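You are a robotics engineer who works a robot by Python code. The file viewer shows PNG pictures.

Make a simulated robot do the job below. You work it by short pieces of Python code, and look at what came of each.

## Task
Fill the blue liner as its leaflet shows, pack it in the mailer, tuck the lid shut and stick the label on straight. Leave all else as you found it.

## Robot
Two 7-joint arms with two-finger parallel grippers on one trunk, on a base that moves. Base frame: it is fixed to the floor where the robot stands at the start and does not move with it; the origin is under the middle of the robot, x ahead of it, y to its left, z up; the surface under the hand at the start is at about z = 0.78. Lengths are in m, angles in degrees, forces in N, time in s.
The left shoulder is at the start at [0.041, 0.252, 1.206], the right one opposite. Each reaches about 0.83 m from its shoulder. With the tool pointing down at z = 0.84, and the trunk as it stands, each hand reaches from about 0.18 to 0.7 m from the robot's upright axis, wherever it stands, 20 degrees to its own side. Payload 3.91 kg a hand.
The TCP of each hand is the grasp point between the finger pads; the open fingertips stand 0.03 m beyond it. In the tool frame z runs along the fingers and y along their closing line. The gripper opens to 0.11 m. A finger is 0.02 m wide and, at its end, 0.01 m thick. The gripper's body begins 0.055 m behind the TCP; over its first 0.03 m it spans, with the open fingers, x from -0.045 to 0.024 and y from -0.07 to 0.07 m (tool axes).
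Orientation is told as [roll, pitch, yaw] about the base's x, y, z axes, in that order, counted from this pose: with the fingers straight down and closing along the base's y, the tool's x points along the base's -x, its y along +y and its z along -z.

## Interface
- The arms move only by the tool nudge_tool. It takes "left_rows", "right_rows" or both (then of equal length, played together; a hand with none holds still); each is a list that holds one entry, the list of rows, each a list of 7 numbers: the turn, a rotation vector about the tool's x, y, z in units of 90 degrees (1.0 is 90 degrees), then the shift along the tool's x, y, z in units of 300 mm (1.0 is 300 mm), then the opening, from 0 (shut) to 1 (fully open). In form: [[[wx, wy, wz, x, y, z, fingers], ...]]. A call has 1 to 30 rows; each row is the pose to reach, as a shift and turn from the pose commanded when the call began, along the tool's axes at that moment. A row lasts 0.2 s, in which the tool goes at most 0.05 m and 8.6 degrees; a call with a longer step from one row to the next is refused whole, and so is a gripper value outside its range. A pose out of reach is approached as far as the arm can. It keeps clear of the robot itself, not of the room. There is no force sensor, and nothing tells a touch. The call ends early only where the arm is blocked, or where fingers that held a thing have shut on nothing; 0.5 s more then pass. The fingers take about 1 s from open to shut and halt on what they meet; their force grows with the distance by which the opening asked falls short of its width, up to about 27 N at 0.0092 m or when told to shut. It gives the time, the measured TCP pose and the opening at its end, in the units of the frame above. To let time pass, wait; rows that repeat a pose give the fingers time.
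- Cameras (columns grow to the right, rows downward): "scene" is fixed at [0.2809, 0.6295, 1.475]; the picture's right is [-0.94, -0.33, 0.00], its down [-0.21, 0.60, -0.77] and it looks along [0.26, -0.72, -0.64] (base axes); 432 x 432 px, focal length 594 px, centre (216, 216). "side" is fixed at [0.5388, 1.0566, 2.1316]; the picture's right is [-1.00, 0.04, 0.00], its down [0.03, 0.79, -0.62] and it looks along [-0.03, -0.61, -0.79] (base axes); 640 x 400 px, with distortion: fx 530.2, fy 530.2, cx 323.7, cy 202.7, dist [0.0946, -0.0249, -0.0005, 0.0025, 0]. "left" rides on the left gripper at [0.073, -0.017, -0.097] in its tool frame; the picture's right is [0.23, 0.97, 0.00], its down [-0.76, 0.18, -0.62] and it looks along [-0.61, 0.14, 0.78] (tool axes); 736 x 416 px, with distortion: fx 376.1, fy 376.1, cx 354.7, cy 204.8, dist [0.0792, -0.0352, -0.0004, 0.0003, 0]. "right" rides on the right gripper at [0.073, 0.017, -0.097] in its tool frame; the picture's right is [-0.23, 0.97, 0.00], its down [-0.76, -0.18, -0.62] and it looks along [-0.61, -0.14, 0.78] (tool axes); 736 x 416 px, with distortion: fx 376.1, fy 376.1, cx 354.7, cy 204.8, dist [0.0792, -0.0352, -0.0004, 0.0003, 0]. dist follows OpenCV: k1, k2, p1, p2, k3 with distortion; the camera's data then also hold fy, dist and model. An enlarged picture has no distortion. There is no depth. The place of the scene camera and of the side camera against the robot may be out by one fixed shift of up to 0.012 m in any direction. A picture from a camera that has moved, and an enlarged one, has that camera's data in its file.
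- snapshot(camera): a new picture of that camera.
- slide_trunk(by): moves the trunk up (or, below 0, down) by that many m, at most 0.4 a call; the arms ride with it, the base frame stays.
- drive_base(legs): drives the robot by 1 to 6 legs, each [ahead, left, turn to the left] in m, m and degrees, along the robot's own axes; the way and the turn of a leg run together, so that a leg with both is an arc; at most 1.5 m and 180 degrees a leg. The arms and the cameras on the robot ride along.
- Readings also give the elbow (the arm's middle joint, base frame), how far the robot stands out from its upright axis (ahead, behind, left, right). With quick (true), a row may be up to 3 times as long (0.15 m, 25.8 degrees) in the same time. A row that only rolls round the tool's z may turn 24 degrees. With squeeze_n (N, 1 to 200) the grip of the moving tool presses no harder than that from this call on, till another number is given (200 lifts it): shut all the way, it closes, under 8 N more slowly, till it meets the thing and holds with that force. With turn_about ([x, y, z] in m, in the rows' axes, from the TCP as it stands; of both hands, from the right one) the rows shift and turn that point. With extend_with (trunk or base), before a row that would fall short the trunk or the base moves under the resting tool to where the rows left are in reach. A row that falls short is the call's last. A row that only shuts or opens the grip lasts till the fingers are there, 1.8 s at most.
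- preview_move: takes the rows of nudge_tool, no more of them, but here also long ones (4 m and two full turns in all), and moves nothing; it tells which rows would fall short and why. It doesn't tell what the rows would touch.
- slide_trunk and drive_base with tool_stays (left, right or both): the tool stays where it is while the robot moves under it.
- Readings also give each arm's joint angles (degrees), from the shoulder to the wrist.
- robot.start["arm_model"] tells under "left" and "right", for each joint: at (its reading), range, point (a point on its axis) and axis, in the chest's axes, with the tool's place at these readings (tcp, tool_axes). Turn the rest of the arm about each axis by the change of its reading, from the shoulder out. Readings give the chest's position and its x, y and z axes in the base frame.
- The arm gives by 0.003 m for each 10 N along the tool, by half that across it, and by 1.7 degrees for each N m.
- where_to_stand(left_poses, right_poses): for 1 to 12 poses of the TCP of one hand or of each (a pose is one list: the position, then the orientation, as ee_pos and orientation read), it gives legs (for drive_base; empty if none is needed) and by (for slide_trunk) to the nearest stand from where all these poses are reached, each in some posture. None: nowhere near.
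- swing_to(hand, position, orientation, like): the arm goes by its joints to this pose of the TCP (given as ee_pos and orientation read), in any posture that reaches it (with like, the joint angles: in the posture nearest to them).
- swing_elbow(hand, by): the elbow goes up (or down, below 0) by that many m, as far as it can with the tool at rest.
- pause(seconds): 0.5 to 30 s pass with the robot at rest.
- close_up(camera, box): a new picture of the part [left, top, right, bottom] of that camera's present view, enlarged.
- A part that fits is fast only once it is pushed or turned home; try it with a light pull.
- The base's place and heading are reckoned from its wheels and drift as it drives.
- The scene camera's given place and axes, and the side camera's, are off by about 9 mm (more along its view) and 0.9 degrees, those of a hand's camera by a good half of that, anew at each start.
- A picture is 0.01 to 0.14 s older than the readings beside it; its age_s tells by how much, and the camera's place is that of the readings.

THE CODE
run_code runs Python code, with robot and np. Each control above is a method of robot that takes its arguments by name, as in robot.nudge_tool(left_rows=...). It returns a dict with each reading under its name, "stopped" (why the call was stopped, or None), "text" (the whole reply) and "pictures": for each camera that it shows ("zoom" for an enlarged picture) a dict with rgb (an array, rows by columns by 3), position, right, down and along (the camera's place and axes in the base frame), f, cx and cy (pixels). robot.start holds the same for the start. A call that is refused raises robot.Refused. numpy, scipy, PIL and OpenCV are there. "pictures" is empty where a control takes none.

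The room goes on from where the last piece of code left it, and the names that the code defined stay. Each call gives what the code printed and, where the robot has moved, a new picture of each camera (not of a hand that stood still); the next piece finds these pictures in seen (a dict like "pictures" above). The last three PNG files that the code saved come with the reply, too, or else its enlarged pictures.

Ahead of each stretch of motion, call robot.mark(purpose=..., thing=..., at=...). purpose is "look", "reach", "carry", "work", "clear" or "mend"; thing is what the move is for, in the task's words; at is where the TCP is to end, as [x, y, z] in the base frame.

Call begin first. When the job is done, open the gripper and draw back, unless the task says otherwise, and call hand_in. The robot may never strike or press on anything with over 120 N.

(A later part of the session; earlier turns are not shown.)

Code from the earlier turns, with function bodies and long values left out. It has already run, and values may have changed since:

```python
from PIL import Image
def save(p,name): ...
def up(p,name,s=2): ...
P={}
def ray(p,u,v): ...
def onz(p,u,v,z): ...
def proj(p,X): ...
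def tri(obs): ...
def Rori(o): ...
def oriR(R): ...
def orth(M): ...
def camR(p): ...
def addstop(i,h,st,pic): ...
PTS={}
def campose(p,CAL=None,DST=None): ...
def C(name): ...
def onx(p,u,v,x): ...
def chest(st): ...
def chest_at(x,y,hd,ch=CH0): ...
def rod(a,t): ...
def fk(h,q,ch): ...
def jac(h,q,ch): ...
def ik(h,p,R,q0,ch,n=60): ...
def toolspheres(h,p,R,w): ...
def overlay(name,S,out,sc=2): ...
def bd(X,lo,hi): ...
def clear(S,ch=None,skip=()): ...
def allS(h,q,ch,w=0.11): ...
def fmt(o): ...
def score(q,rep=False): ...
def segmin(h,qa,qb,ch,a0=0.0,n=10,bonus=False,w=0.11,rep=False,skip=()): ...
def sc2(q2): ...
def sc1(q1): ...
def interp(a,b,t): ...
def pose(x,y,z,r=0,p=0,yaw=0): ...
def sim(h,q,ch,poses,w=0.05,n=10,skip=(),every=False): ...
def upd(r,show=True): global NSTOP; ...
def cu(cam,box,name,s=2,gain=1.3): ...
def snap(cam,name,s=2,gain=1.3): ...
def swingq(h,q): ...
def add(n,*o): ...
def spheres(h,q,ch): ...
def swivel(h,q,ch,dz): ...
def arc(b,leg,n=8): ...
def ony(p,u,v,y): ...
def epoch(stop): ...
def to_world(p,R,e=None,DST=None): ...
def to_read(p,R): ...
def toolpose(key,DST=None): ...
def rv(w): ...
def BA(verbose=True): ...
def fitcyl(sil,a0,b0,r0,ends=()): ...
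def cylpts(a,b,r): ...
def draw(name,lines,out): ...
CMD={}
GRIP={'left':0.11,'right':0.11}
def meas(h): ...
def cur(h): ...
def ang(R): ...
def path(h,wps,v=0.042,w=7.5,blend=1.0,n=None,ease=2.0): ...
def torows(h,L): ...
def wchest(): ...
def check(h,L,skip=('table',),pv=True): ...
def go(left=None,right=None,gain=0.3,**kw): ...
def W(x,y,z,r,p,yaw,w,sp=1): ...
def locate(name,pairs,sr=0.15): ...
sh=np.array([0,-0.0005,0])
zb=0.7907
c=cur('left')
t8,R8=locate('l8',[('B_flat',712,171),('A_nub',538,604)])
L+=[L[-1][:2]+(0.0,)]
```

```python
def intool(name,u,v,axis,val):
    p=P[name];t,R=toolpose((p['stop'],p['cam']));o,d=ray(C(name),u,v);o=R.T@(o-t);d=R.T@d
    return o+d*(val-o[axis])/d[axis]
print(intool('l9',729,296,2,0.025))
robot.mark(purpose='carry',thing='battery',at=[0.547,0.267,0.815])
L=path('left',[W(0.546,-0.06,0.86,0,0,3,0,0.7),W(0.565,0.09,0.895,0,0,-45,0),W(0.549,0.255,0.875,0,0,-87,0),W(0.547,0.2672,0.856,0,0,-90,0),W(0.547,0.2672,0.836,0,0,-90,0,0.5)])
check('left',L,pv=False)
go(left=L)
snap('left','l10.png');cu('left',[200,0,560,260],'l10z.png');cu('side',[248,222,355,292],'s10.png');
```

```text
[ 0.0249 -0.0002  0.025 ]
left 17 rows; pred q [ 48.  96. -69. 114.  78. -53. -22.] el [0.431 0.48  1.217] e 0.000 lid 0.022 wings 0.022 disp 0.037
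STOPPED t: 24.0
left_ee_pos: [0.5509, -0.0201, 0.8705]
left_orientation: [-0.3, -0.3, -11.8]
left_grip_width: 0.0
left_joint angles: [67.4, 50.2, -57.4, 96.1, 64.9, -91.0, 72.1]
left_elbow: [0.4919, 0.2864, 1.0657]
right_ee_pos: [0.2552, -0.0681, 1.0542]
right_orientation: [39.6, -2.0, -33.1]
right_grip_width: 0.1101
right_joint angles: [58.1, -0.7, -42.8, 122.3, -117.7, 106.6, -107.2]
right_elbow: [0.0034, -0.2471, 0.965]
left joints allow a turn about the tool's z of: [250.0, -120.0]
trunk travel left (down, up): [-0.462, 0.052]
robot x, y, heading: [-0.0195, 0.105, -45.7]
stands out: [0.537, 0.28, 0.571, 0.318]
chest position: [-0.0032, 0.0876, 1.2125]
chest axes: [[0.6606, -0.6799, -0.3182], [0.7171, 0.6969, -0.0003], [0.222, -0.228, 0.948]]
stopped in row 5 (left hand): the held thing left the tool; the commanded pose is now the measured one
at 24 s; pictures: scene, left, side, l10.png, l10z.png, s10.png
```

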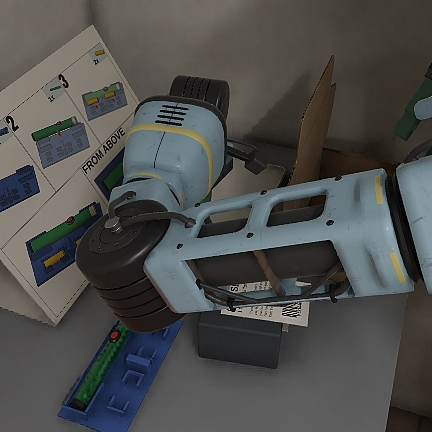

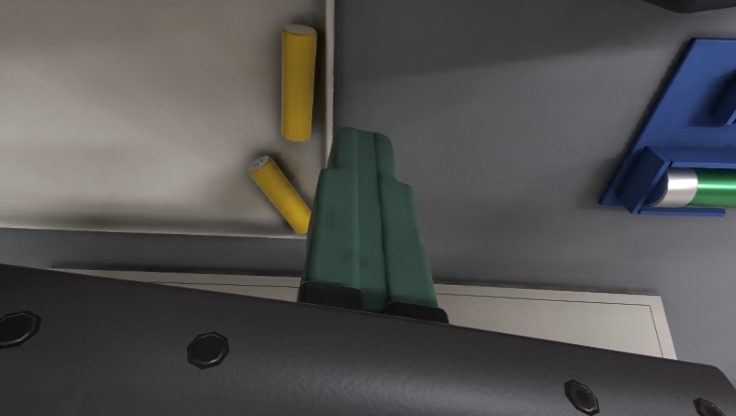

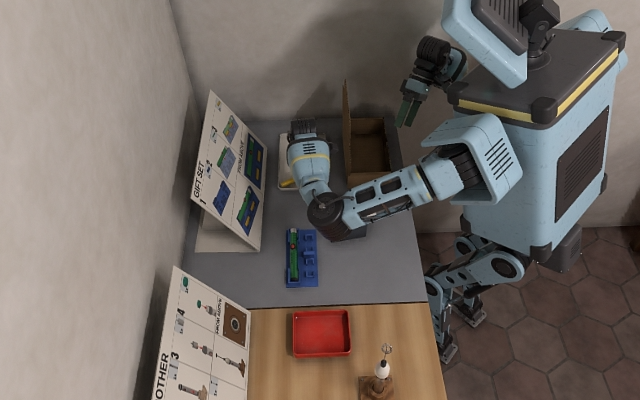

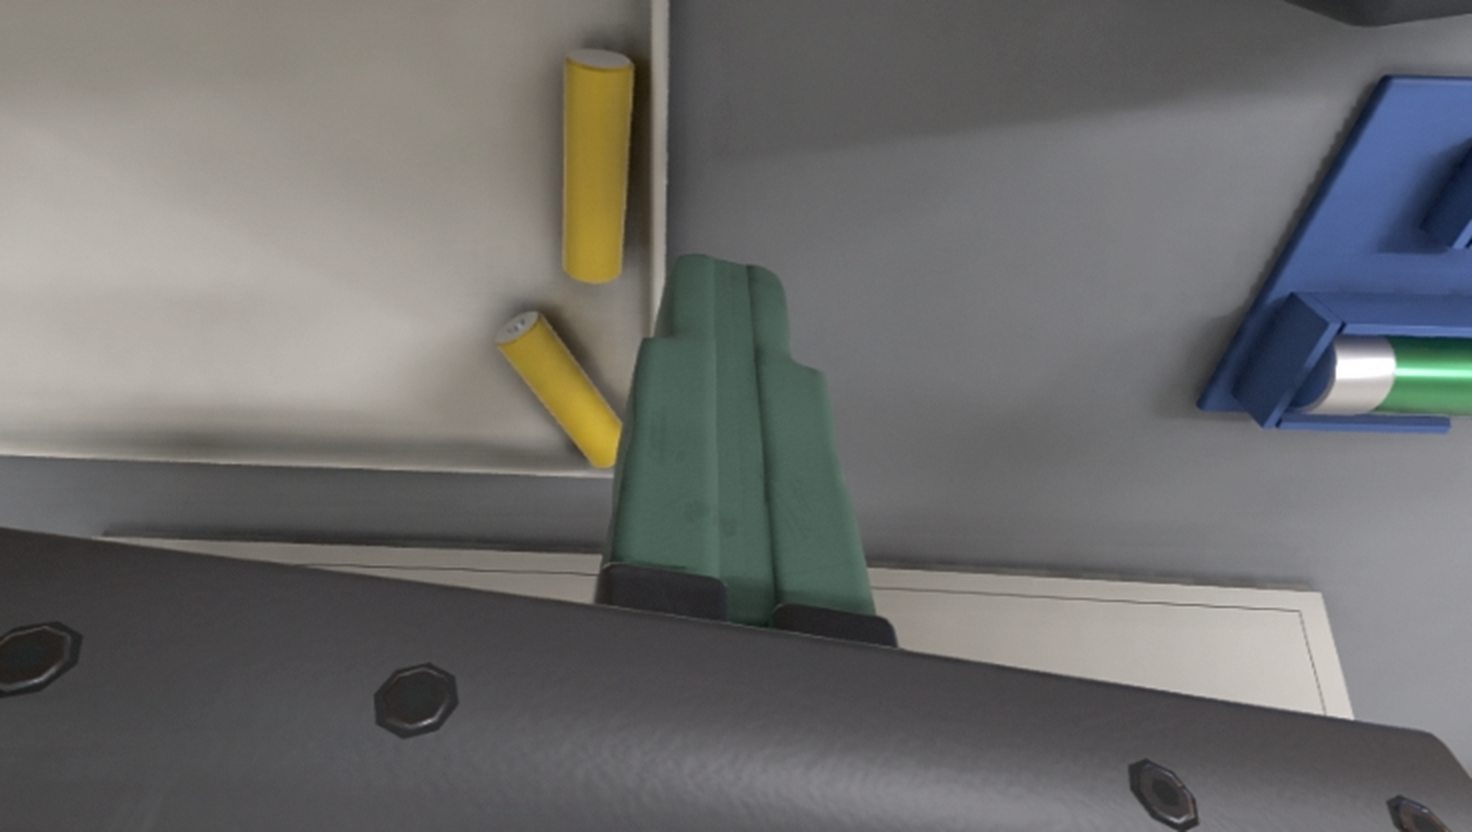

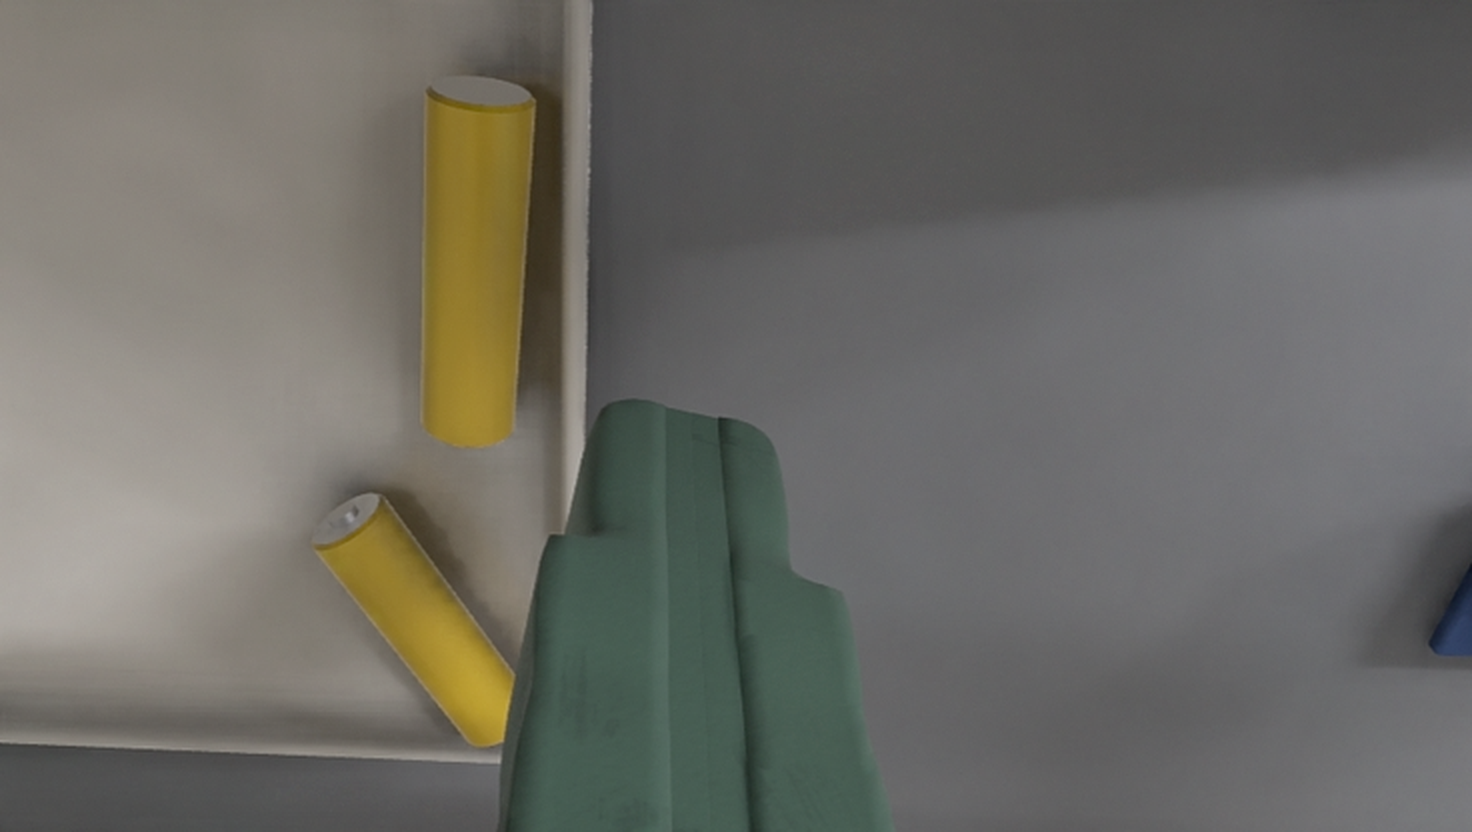

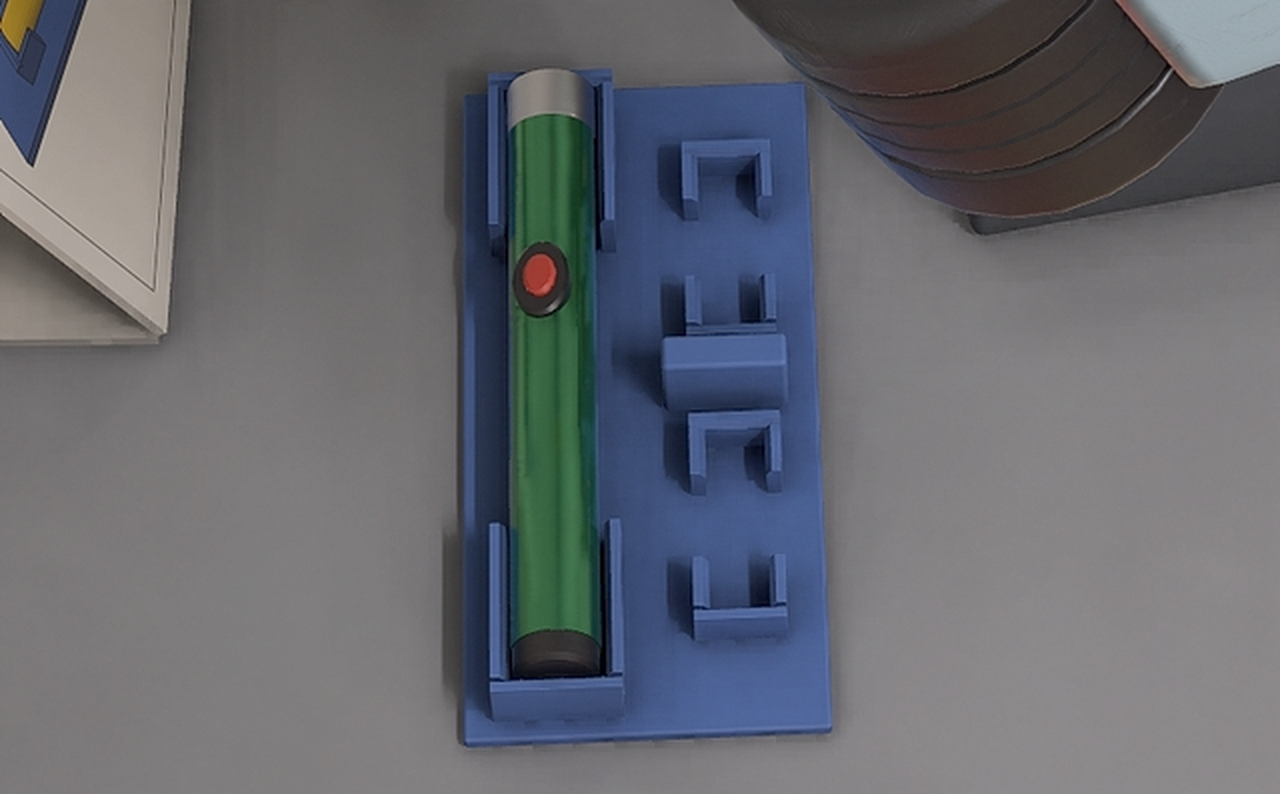

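```python
for z in(0.016,0.018,0.020,0.022):
    a=intool('l9',726,328,2,z);b=intool('l9',641,713,2,z);print(z,a,b,np.linalg.norm(a-b))
for z in(0.023,0.025,0.027,0.029):
    a=intool('l9',657,283,2,z);b=intool('l9',799,316,2,z);print(z,a,b,np.linalg.norm(a-b))
print('l8',np.linalg.norm(onz(C('l8'),710,194,zb+0.007)-onz(C('l8'),628,530,zb+0.007)),np.linalg.norm(onz(C('l8'),655,162,zb)-onz(C('l8'),768,188,zb)))
t10,R10=locate('l10',[('A_nub',516,326),('leaf_c',1300,611),(PTS['lin_FR']+sh,1197,408),(PTS['lin_NR']+sh,1386,76),(PTS['tpR_far']+sh,1265,428)])
Bf=onz(C('l10z'),481,92,zb);Bn=onz(C('l10z'),468,426,zb);print(Bf,Bn,np.linalg.norm(Bn-Bf),np.degrees(np.arctan2(*(Bn-Bf)[[1,0]])))
print(np.linalg.norm(onz(C('l10z'),425,92,zb)-onz(C('l10z'),537,98,zb)))
print('rim',onz(C('l10z'),563,250,0.79),onz(C('l10z'),589,250,0.79))
im=Image.open('l9.png').crop((480,230,940,760)).resize((1380,1590),Image.LANCZOS);a=np.array(im)/255.;Image.fromarray((np.clip(a*1.8,0,1)*255).astype(np.uint8)).save('a.png')
```

```text
0.016 [ 0.0254 -0.0011  0.016 ] [-0.0212  0.0015  0.016 ] 0.04664539158379586
0.018 [ 0.0246 -0.0008  0.018 ] [-0.0229  0.0019  0.018 ] 0.04754230254089975
0.02 [ 0.0238 -0.0005  0.02  ] [-0.0246  0.0023  0.02  ] 0.048439213498003626
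0.022 [ 0.0229 -0.0001  0.022 ] [-0.0263  0.0026  0.022 ] 0.049336124455107495
0.023 [ 0.0253 -0.0074  0.023 ] [0.0253 0.0065 0.023 ] 0.013893654207620013
0.025 [ 0.0246 -0.0072  0.025 ] [0.0245 0.0069 0.025 ] 0.014143960039458555
0.027 [ 0.0238 -0.0071  0.027 ] [0.0237 0.0073 0.027 ] 0.014394265871297093
0.029 [ 0.023  -0.0069  0.029 ] [0.0229 0.0078 0.029 ] 0.014644571703135633
l8 0.04750352725156591 0.014124853027180943
res px [-0.7 -0.2 -0.9 -1.   2.   0.2  0.9  0.8 -1.5 -0.3] shift [-0.7 -0.1 -0.1] [-0.03  0.13 -0.11]
tool [ 0.5511 -0.0153  0.871 ] [ -0.36  -0.19 -11.46]
[ 0.5231 -0.0408  0.7907] [ 0.5713 -0.0457  0.7907] 0.04845605022142742 -5.846601282997849
0.01442573961052421
rim [ 0.5437 -0.0307  0.79  ] [ 0.5436 -0.027   0.79  ]
at 24 s; pictures: a.png
```

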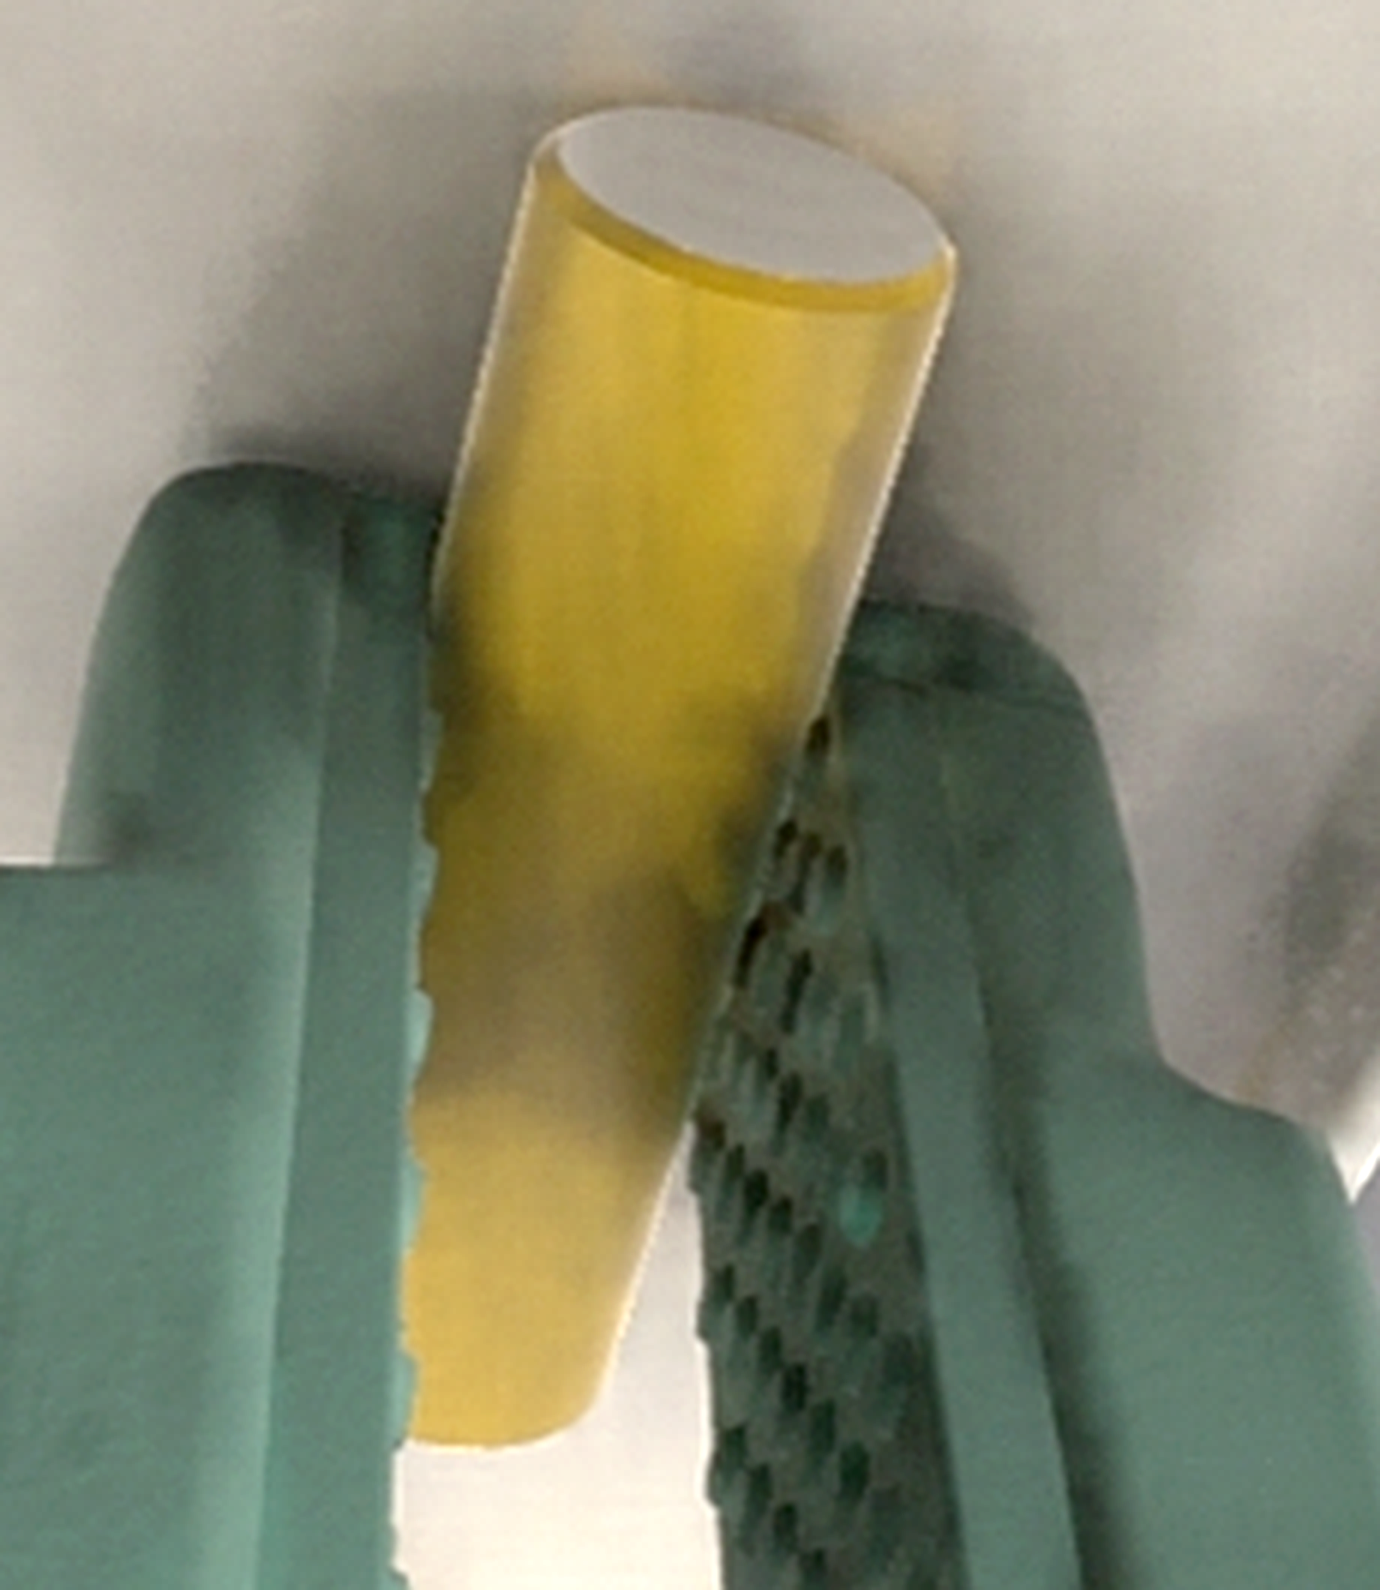

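```python
CMD['left']=to_read(t10,R10);GRIP['left']=0.012
robot.mark(purpose='mend',thing='battery',at=[0.546,-0.057,0.8145])
L=path('left',[W(0.5476,-0.0450,0.848,0,0,-5.8,0.023,0.5),W(0.5476,-0.0450,0.8222,0,0,-5.8,0.023,0.25)])
check('left',L,pv=False)
go(left=L,gain=0)
snap('left','l11.png');cu('left',[200,0,560,260],'l11z.png',gain=1.7);
```

```text
left 7 rows; pred q [ 66.  43. -60.  88.  61. -87.  76.] el [0.48  0.255 1.041] e 0.000 lid 0.022 wings 0.022 disp 0.052
t 25.6 left at [ 0.5499 -0.0469  0.8219] [ 0.   0.  -5.8] dev mm [ 2.2 -1.9 -0.3] [0.02 0.   0.05] grip 0.0215 q [65.9, 42.8, -59.0, 86.9, 60.3, -87.6, 75.7] el [0.4813, 0.2491, 1.0413] chest [-0.0032, 0.087, 1.2125]
["left joints allow a turn about the tool's z of: [250.0, -160.0]"]
at 26 s; pictures: scene, left, side, l11.png, l11z.png
```

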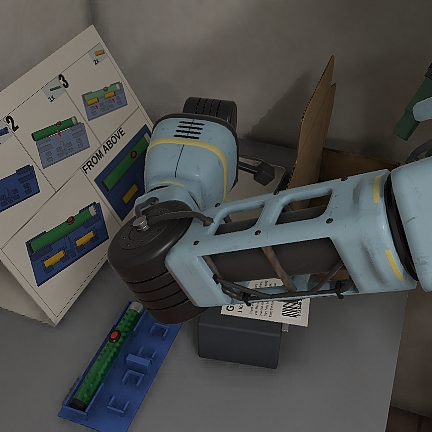

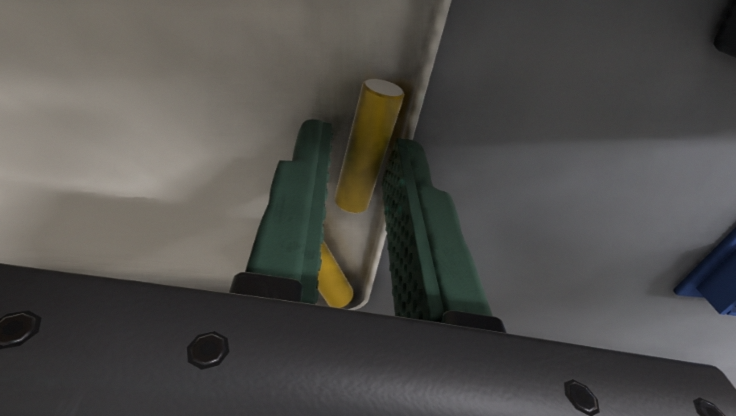

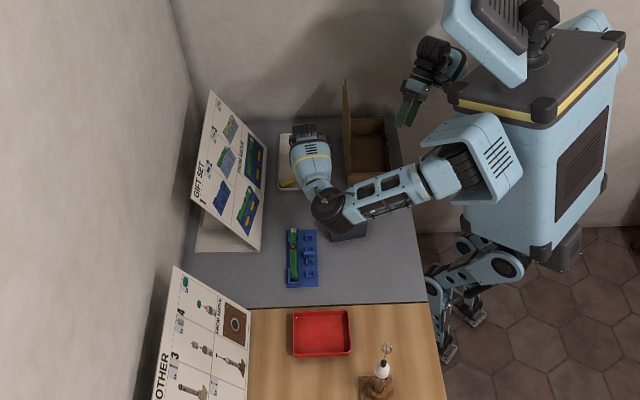

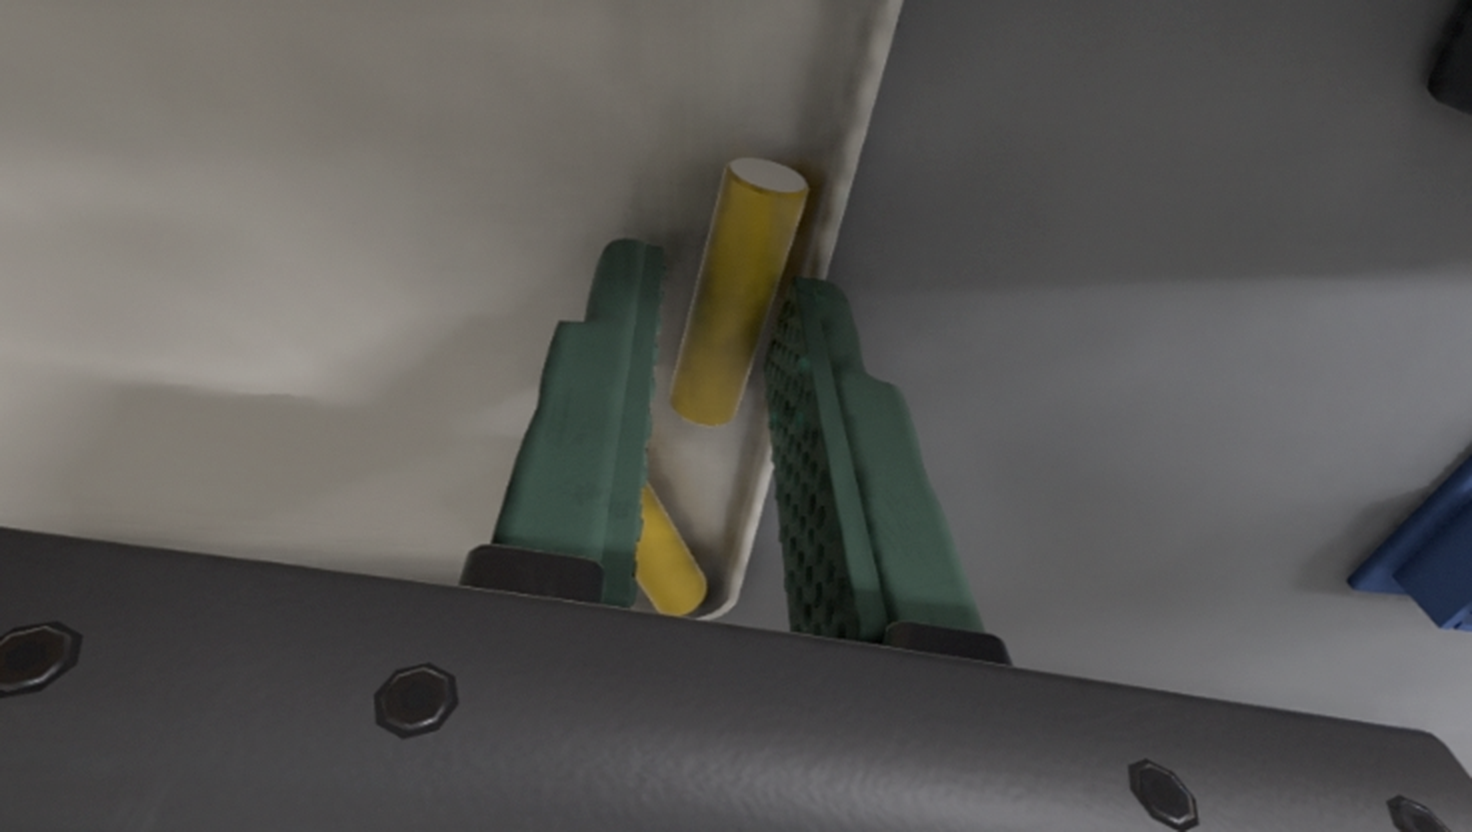

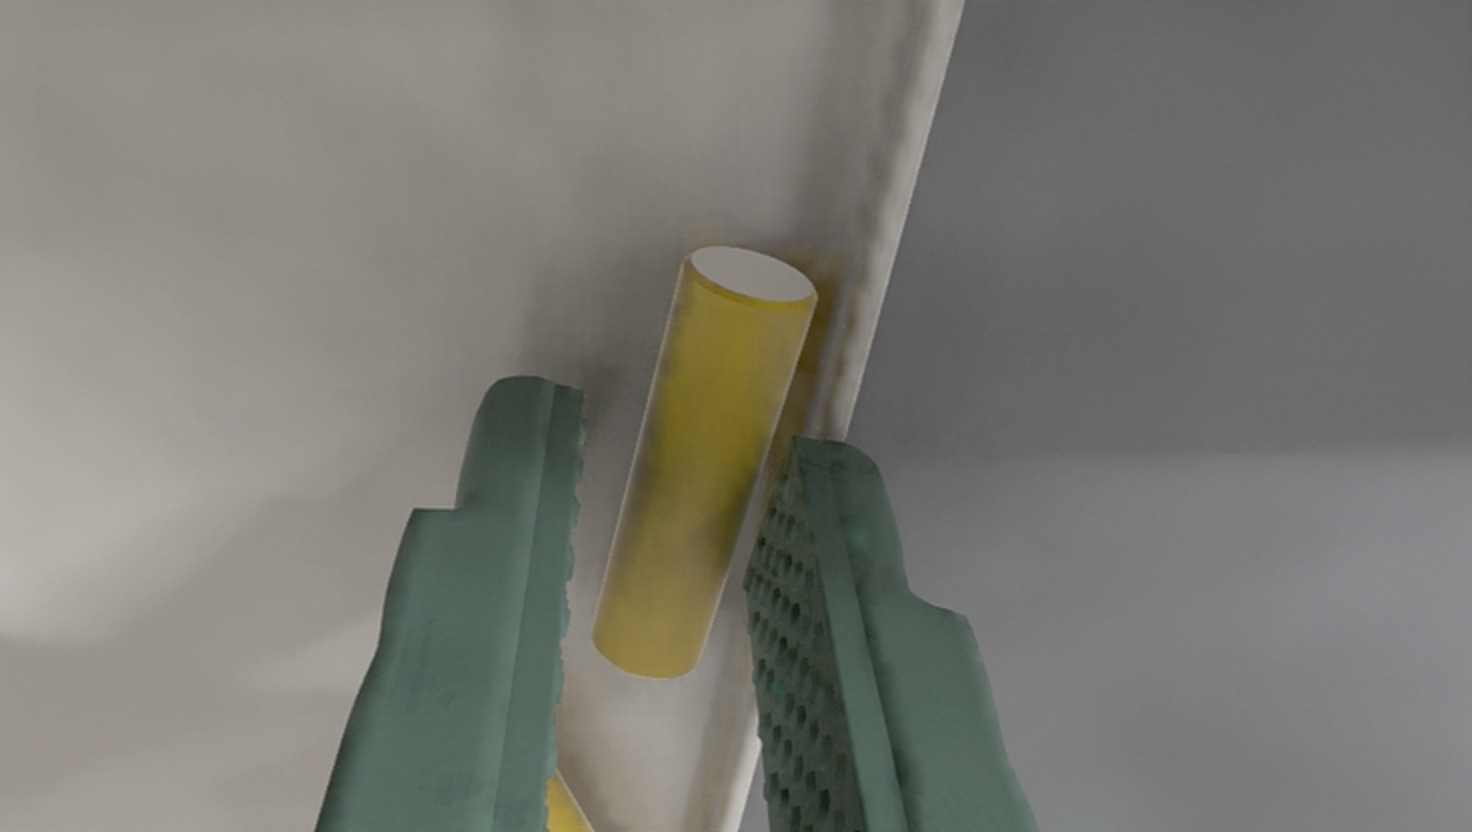

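```python
e=intool('l11z',752,274,2,0.0313);print(e)
dx=0.0248-e[0]
c=cur('left');ax=-c[1][:,0];ay=c[1][:,1];p0=c[0]
def rel(a,b,z,w,sp): 
    p=p0+ax*a+ay*b;p[2]=z;return (p,c[1],w,sp)
L=path('left',[rel(dx/2,-0.008,0.8217,0.023,0.1),rel(dx,-0.012,0.8143,0.023,0.1)],blend=0.5,ease=1)
L+=[L[-1][:2]+(0.0,)]
go(left=L,gain=0,squeeze_n=9)
cu('left',[200,0,560,260],'l12z.png',gain=1.7);
```

```text
[0.0252 0.0024 0.0313]
t 27.7 left at [ 0.5482 -0.0564  0.8219] [ 0.3 -0.4 -5.7] dev mm [2.2 0.5 7.6] [ 0.25 -0.43  0.13] grip 0.0137 q [66.5, 40.9, -59.3, 85.0, 59.3, -87.8, 75.9] el [0.4805, 0.2408, 1.0394] chest [-0.0051, 0.089, 1.2134]
["left joints allow a turn about the tool's z of: [250.0, -150.0]"]
at 28 s; pictures: scene, left, side, l12z.png
```

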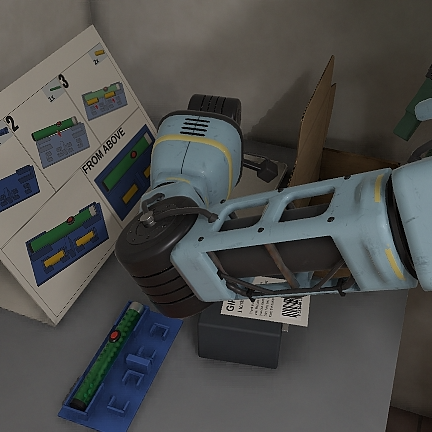

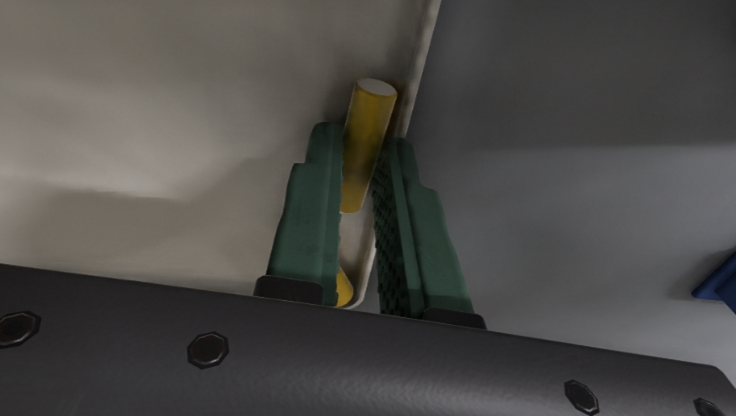

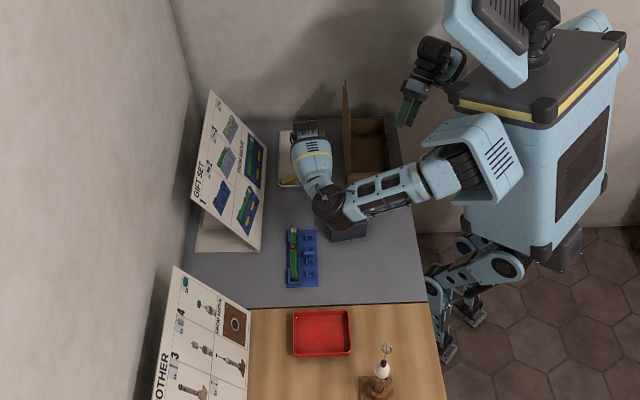

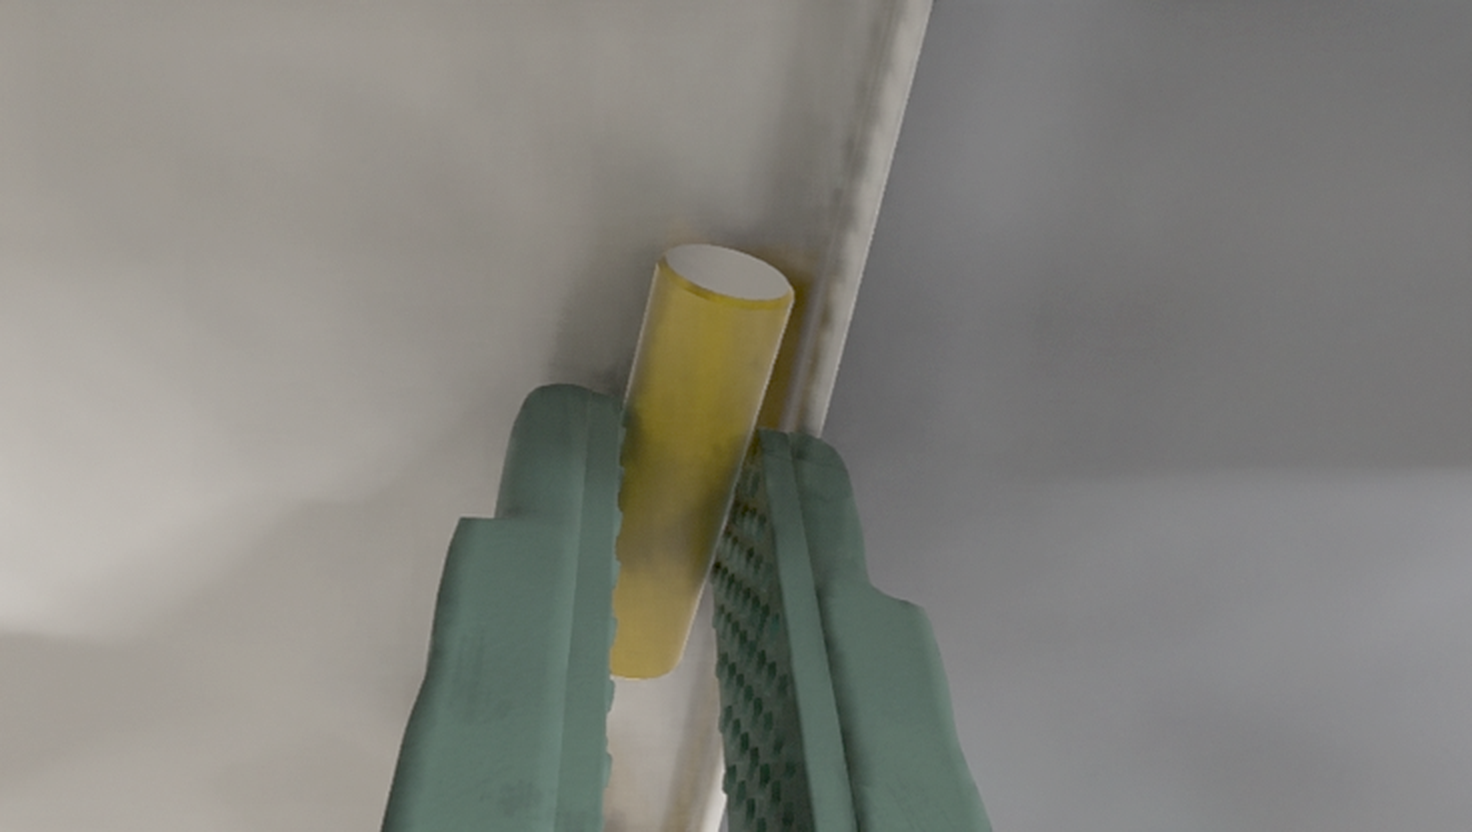

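```python
c=cur('left');p0=c[0]
L=[rel(0,0,0.820,0,1)[:3],rel(0,0,0.8242,0,1)[:3],rel(0,-0.001,0.8246,0,1)[:3],rel(0,-0.006,0.8246,0,1)[:3],rel(0,-0.011,0.8243,0,1)[:3],rel(0,-0.013,0.823,0,1)[:3]]
go(left=L,gain=0)
cu('left',[200,0,560,260],'l13z.png',gain=1.7);
```

```text
t 29.2 left at [ 0.5459 -0.0703  0.8225] [ 0.1 -0.2 -5.6] dev mm [ 1.2 -0.5 -0.5] [ 0.05 -0.21  0.16] grip 0.0136 q [67.4, 38.9, -59.3, 83.5, 59.0, -88.3, 76.2] el [0.4748, 0.2266, 1.0349] chest [-0.0044, 0.0881, 1.2127]
["left joints allow a turn about the tool's z of: [250.0, -150.0]"]
at 29 s; pictures: scene, left, side, l13z.png
```

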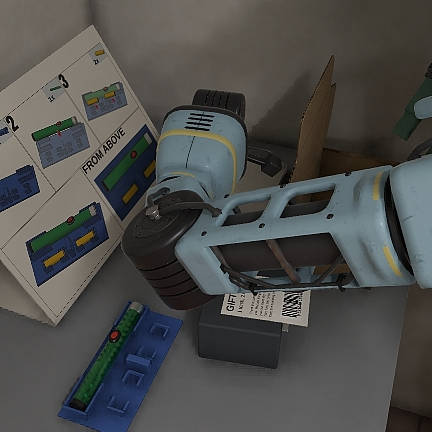

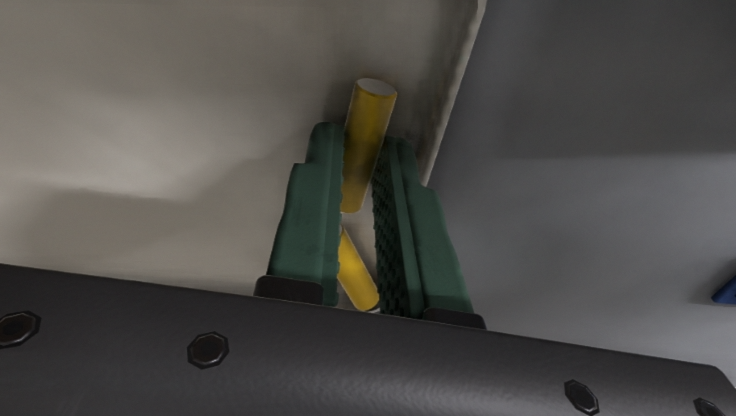

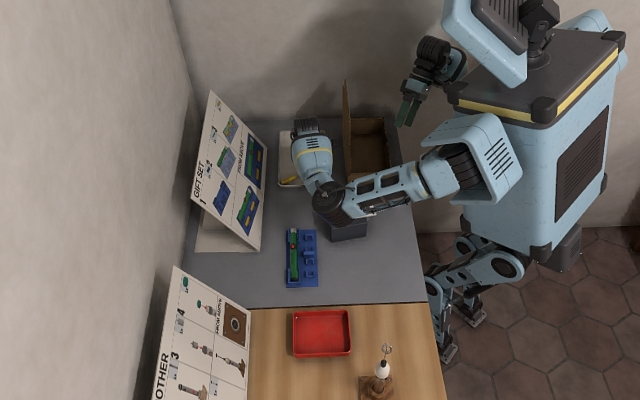

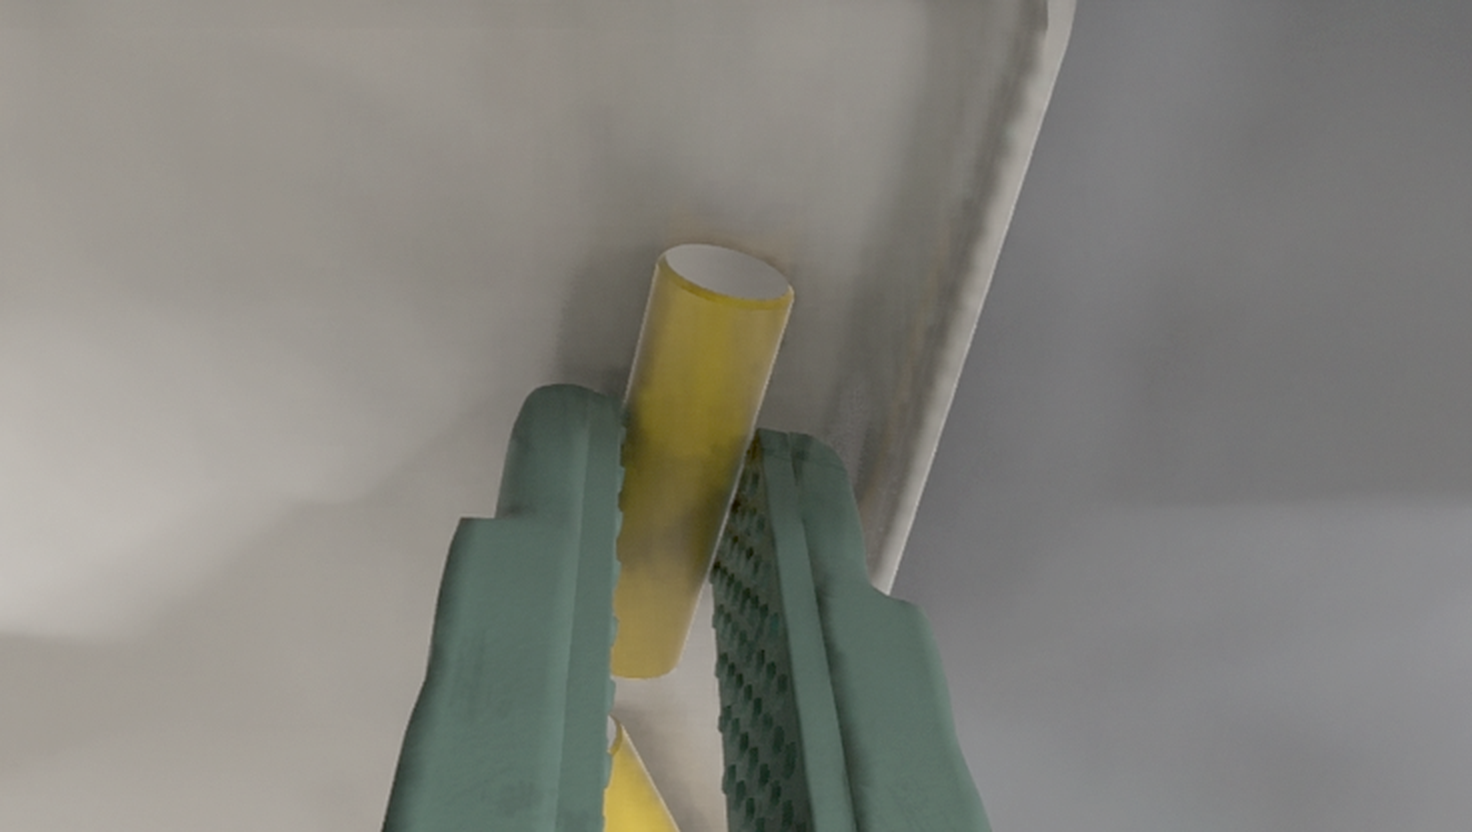

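```python
e=intool('l13z',728,271,2,0.0312);print(e);dx=0.0248-e[0]
c=cur('left');p0=c[0]
L=[rel(0,0,0.8224,0,1)[:3],rel(0,0,0.8224,0.0195,1)[:3],rel(dx,-0.0005,0.818,0.0195,1)[:3],rel(dx,-0.0005,0.8150,0.0195,1)[:3],rel(dx,-0.0005,0.8150,0.0195,1)[:3],rel(dx,-0.0005,0.8150,0,1)[:3]]
go(left=L,gain=0,squeeze_n=14)
cu('left',[200,0,560,260],'l14z.png',gain=1.7);
```

```text
[ 0.025  -0.0001  0.0312]
t 31.3 left at [ 0.5453 -0.0713  0.8149] [-0.  -0.2 -5.7] dev mm [ 0.8 -1.  -0.1] [-0.03 -0.24  0.11] grip 0.013 q [66.9, 38.4, -59.5, 82.6, 58.4, -87.4, 75.8] el [0.4743, 0.2245, 1.0362] chest [-0.0044, 0.0881, 1.2127]
["left joints allow a turn about the tool's z of: [250.0, -150.0]"]
at 31 s; pictures: scene, left, side, l14z.png
```

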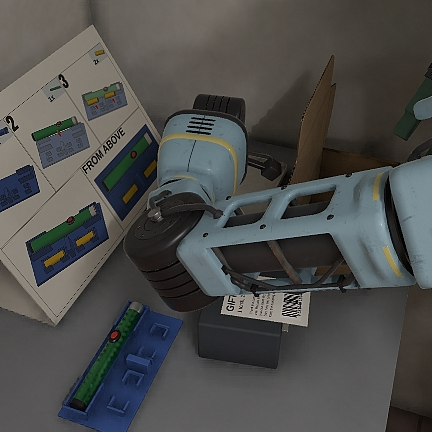

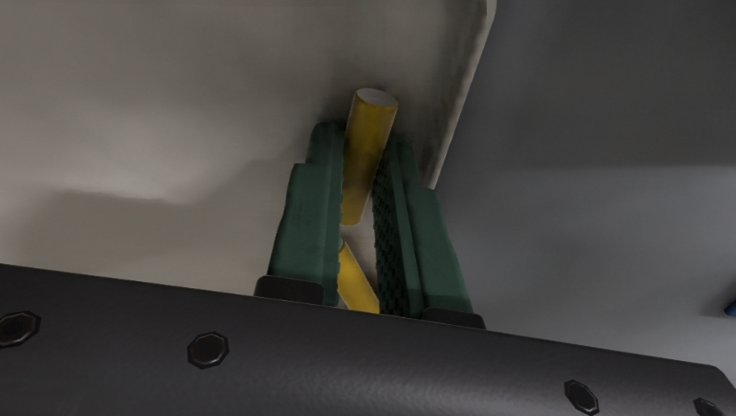

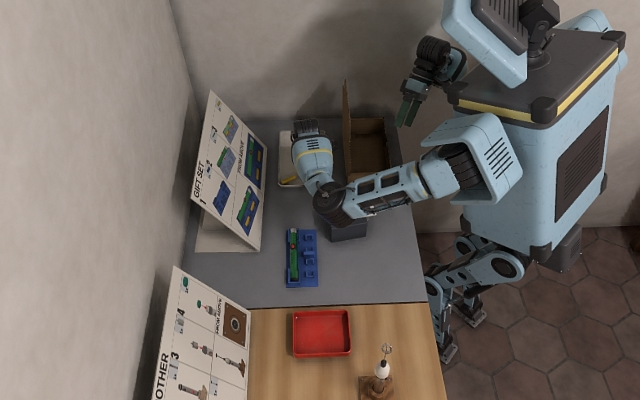

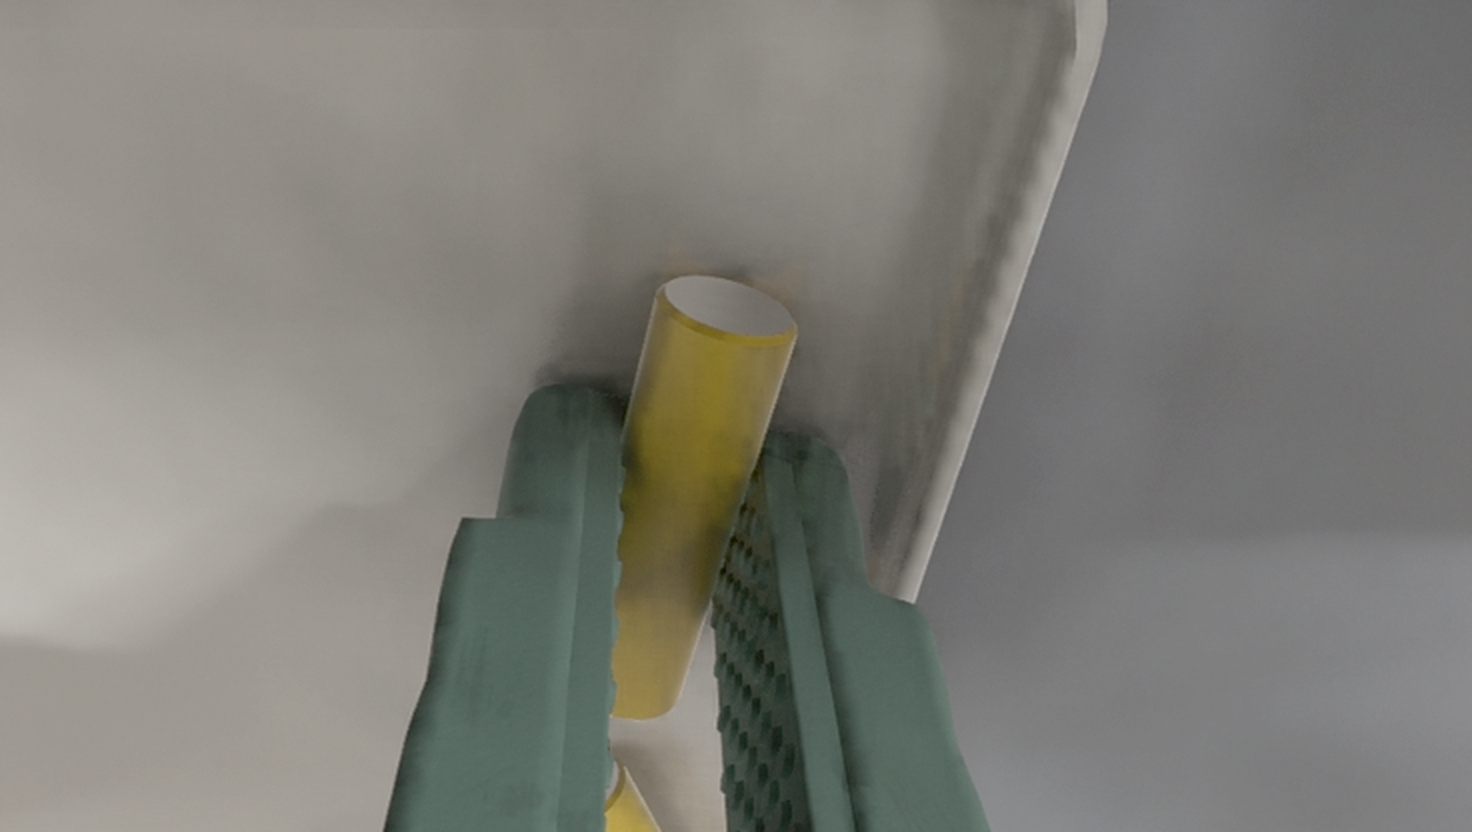

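```python
robot.mark(purpose='carry',thing='battery',at=[0.547,0.267,0.815])
L=path('left',[W(0.546,-0.069,0.85,0,0,-7,0,0.5)])
go(left=L)
cu('left',[200,0,560,260],'l15z.png',gain=1.7);snap('left','l15.png');
```

```text
t 32.5 left at [ 0.5462 -0.0698  0.8499] [ 0.  -0.3 -7. ] dev mm [ 0.2 -0.8 -0.1] [-0.02 -0.29  0.02] grip 0.013 q [68.9, 40.0, -58.0, 86.3, 60.3, -91.6, 75.7] el [0.4829, 0.2286, 1.0471] chest [-0.0044, 0.0881, 1.2127]
["left joints allow a turn about the tool's z of: [250.0, -130.0]"]
at 33 s; pictures: scene, left, side, l15z.png, l15.png
```

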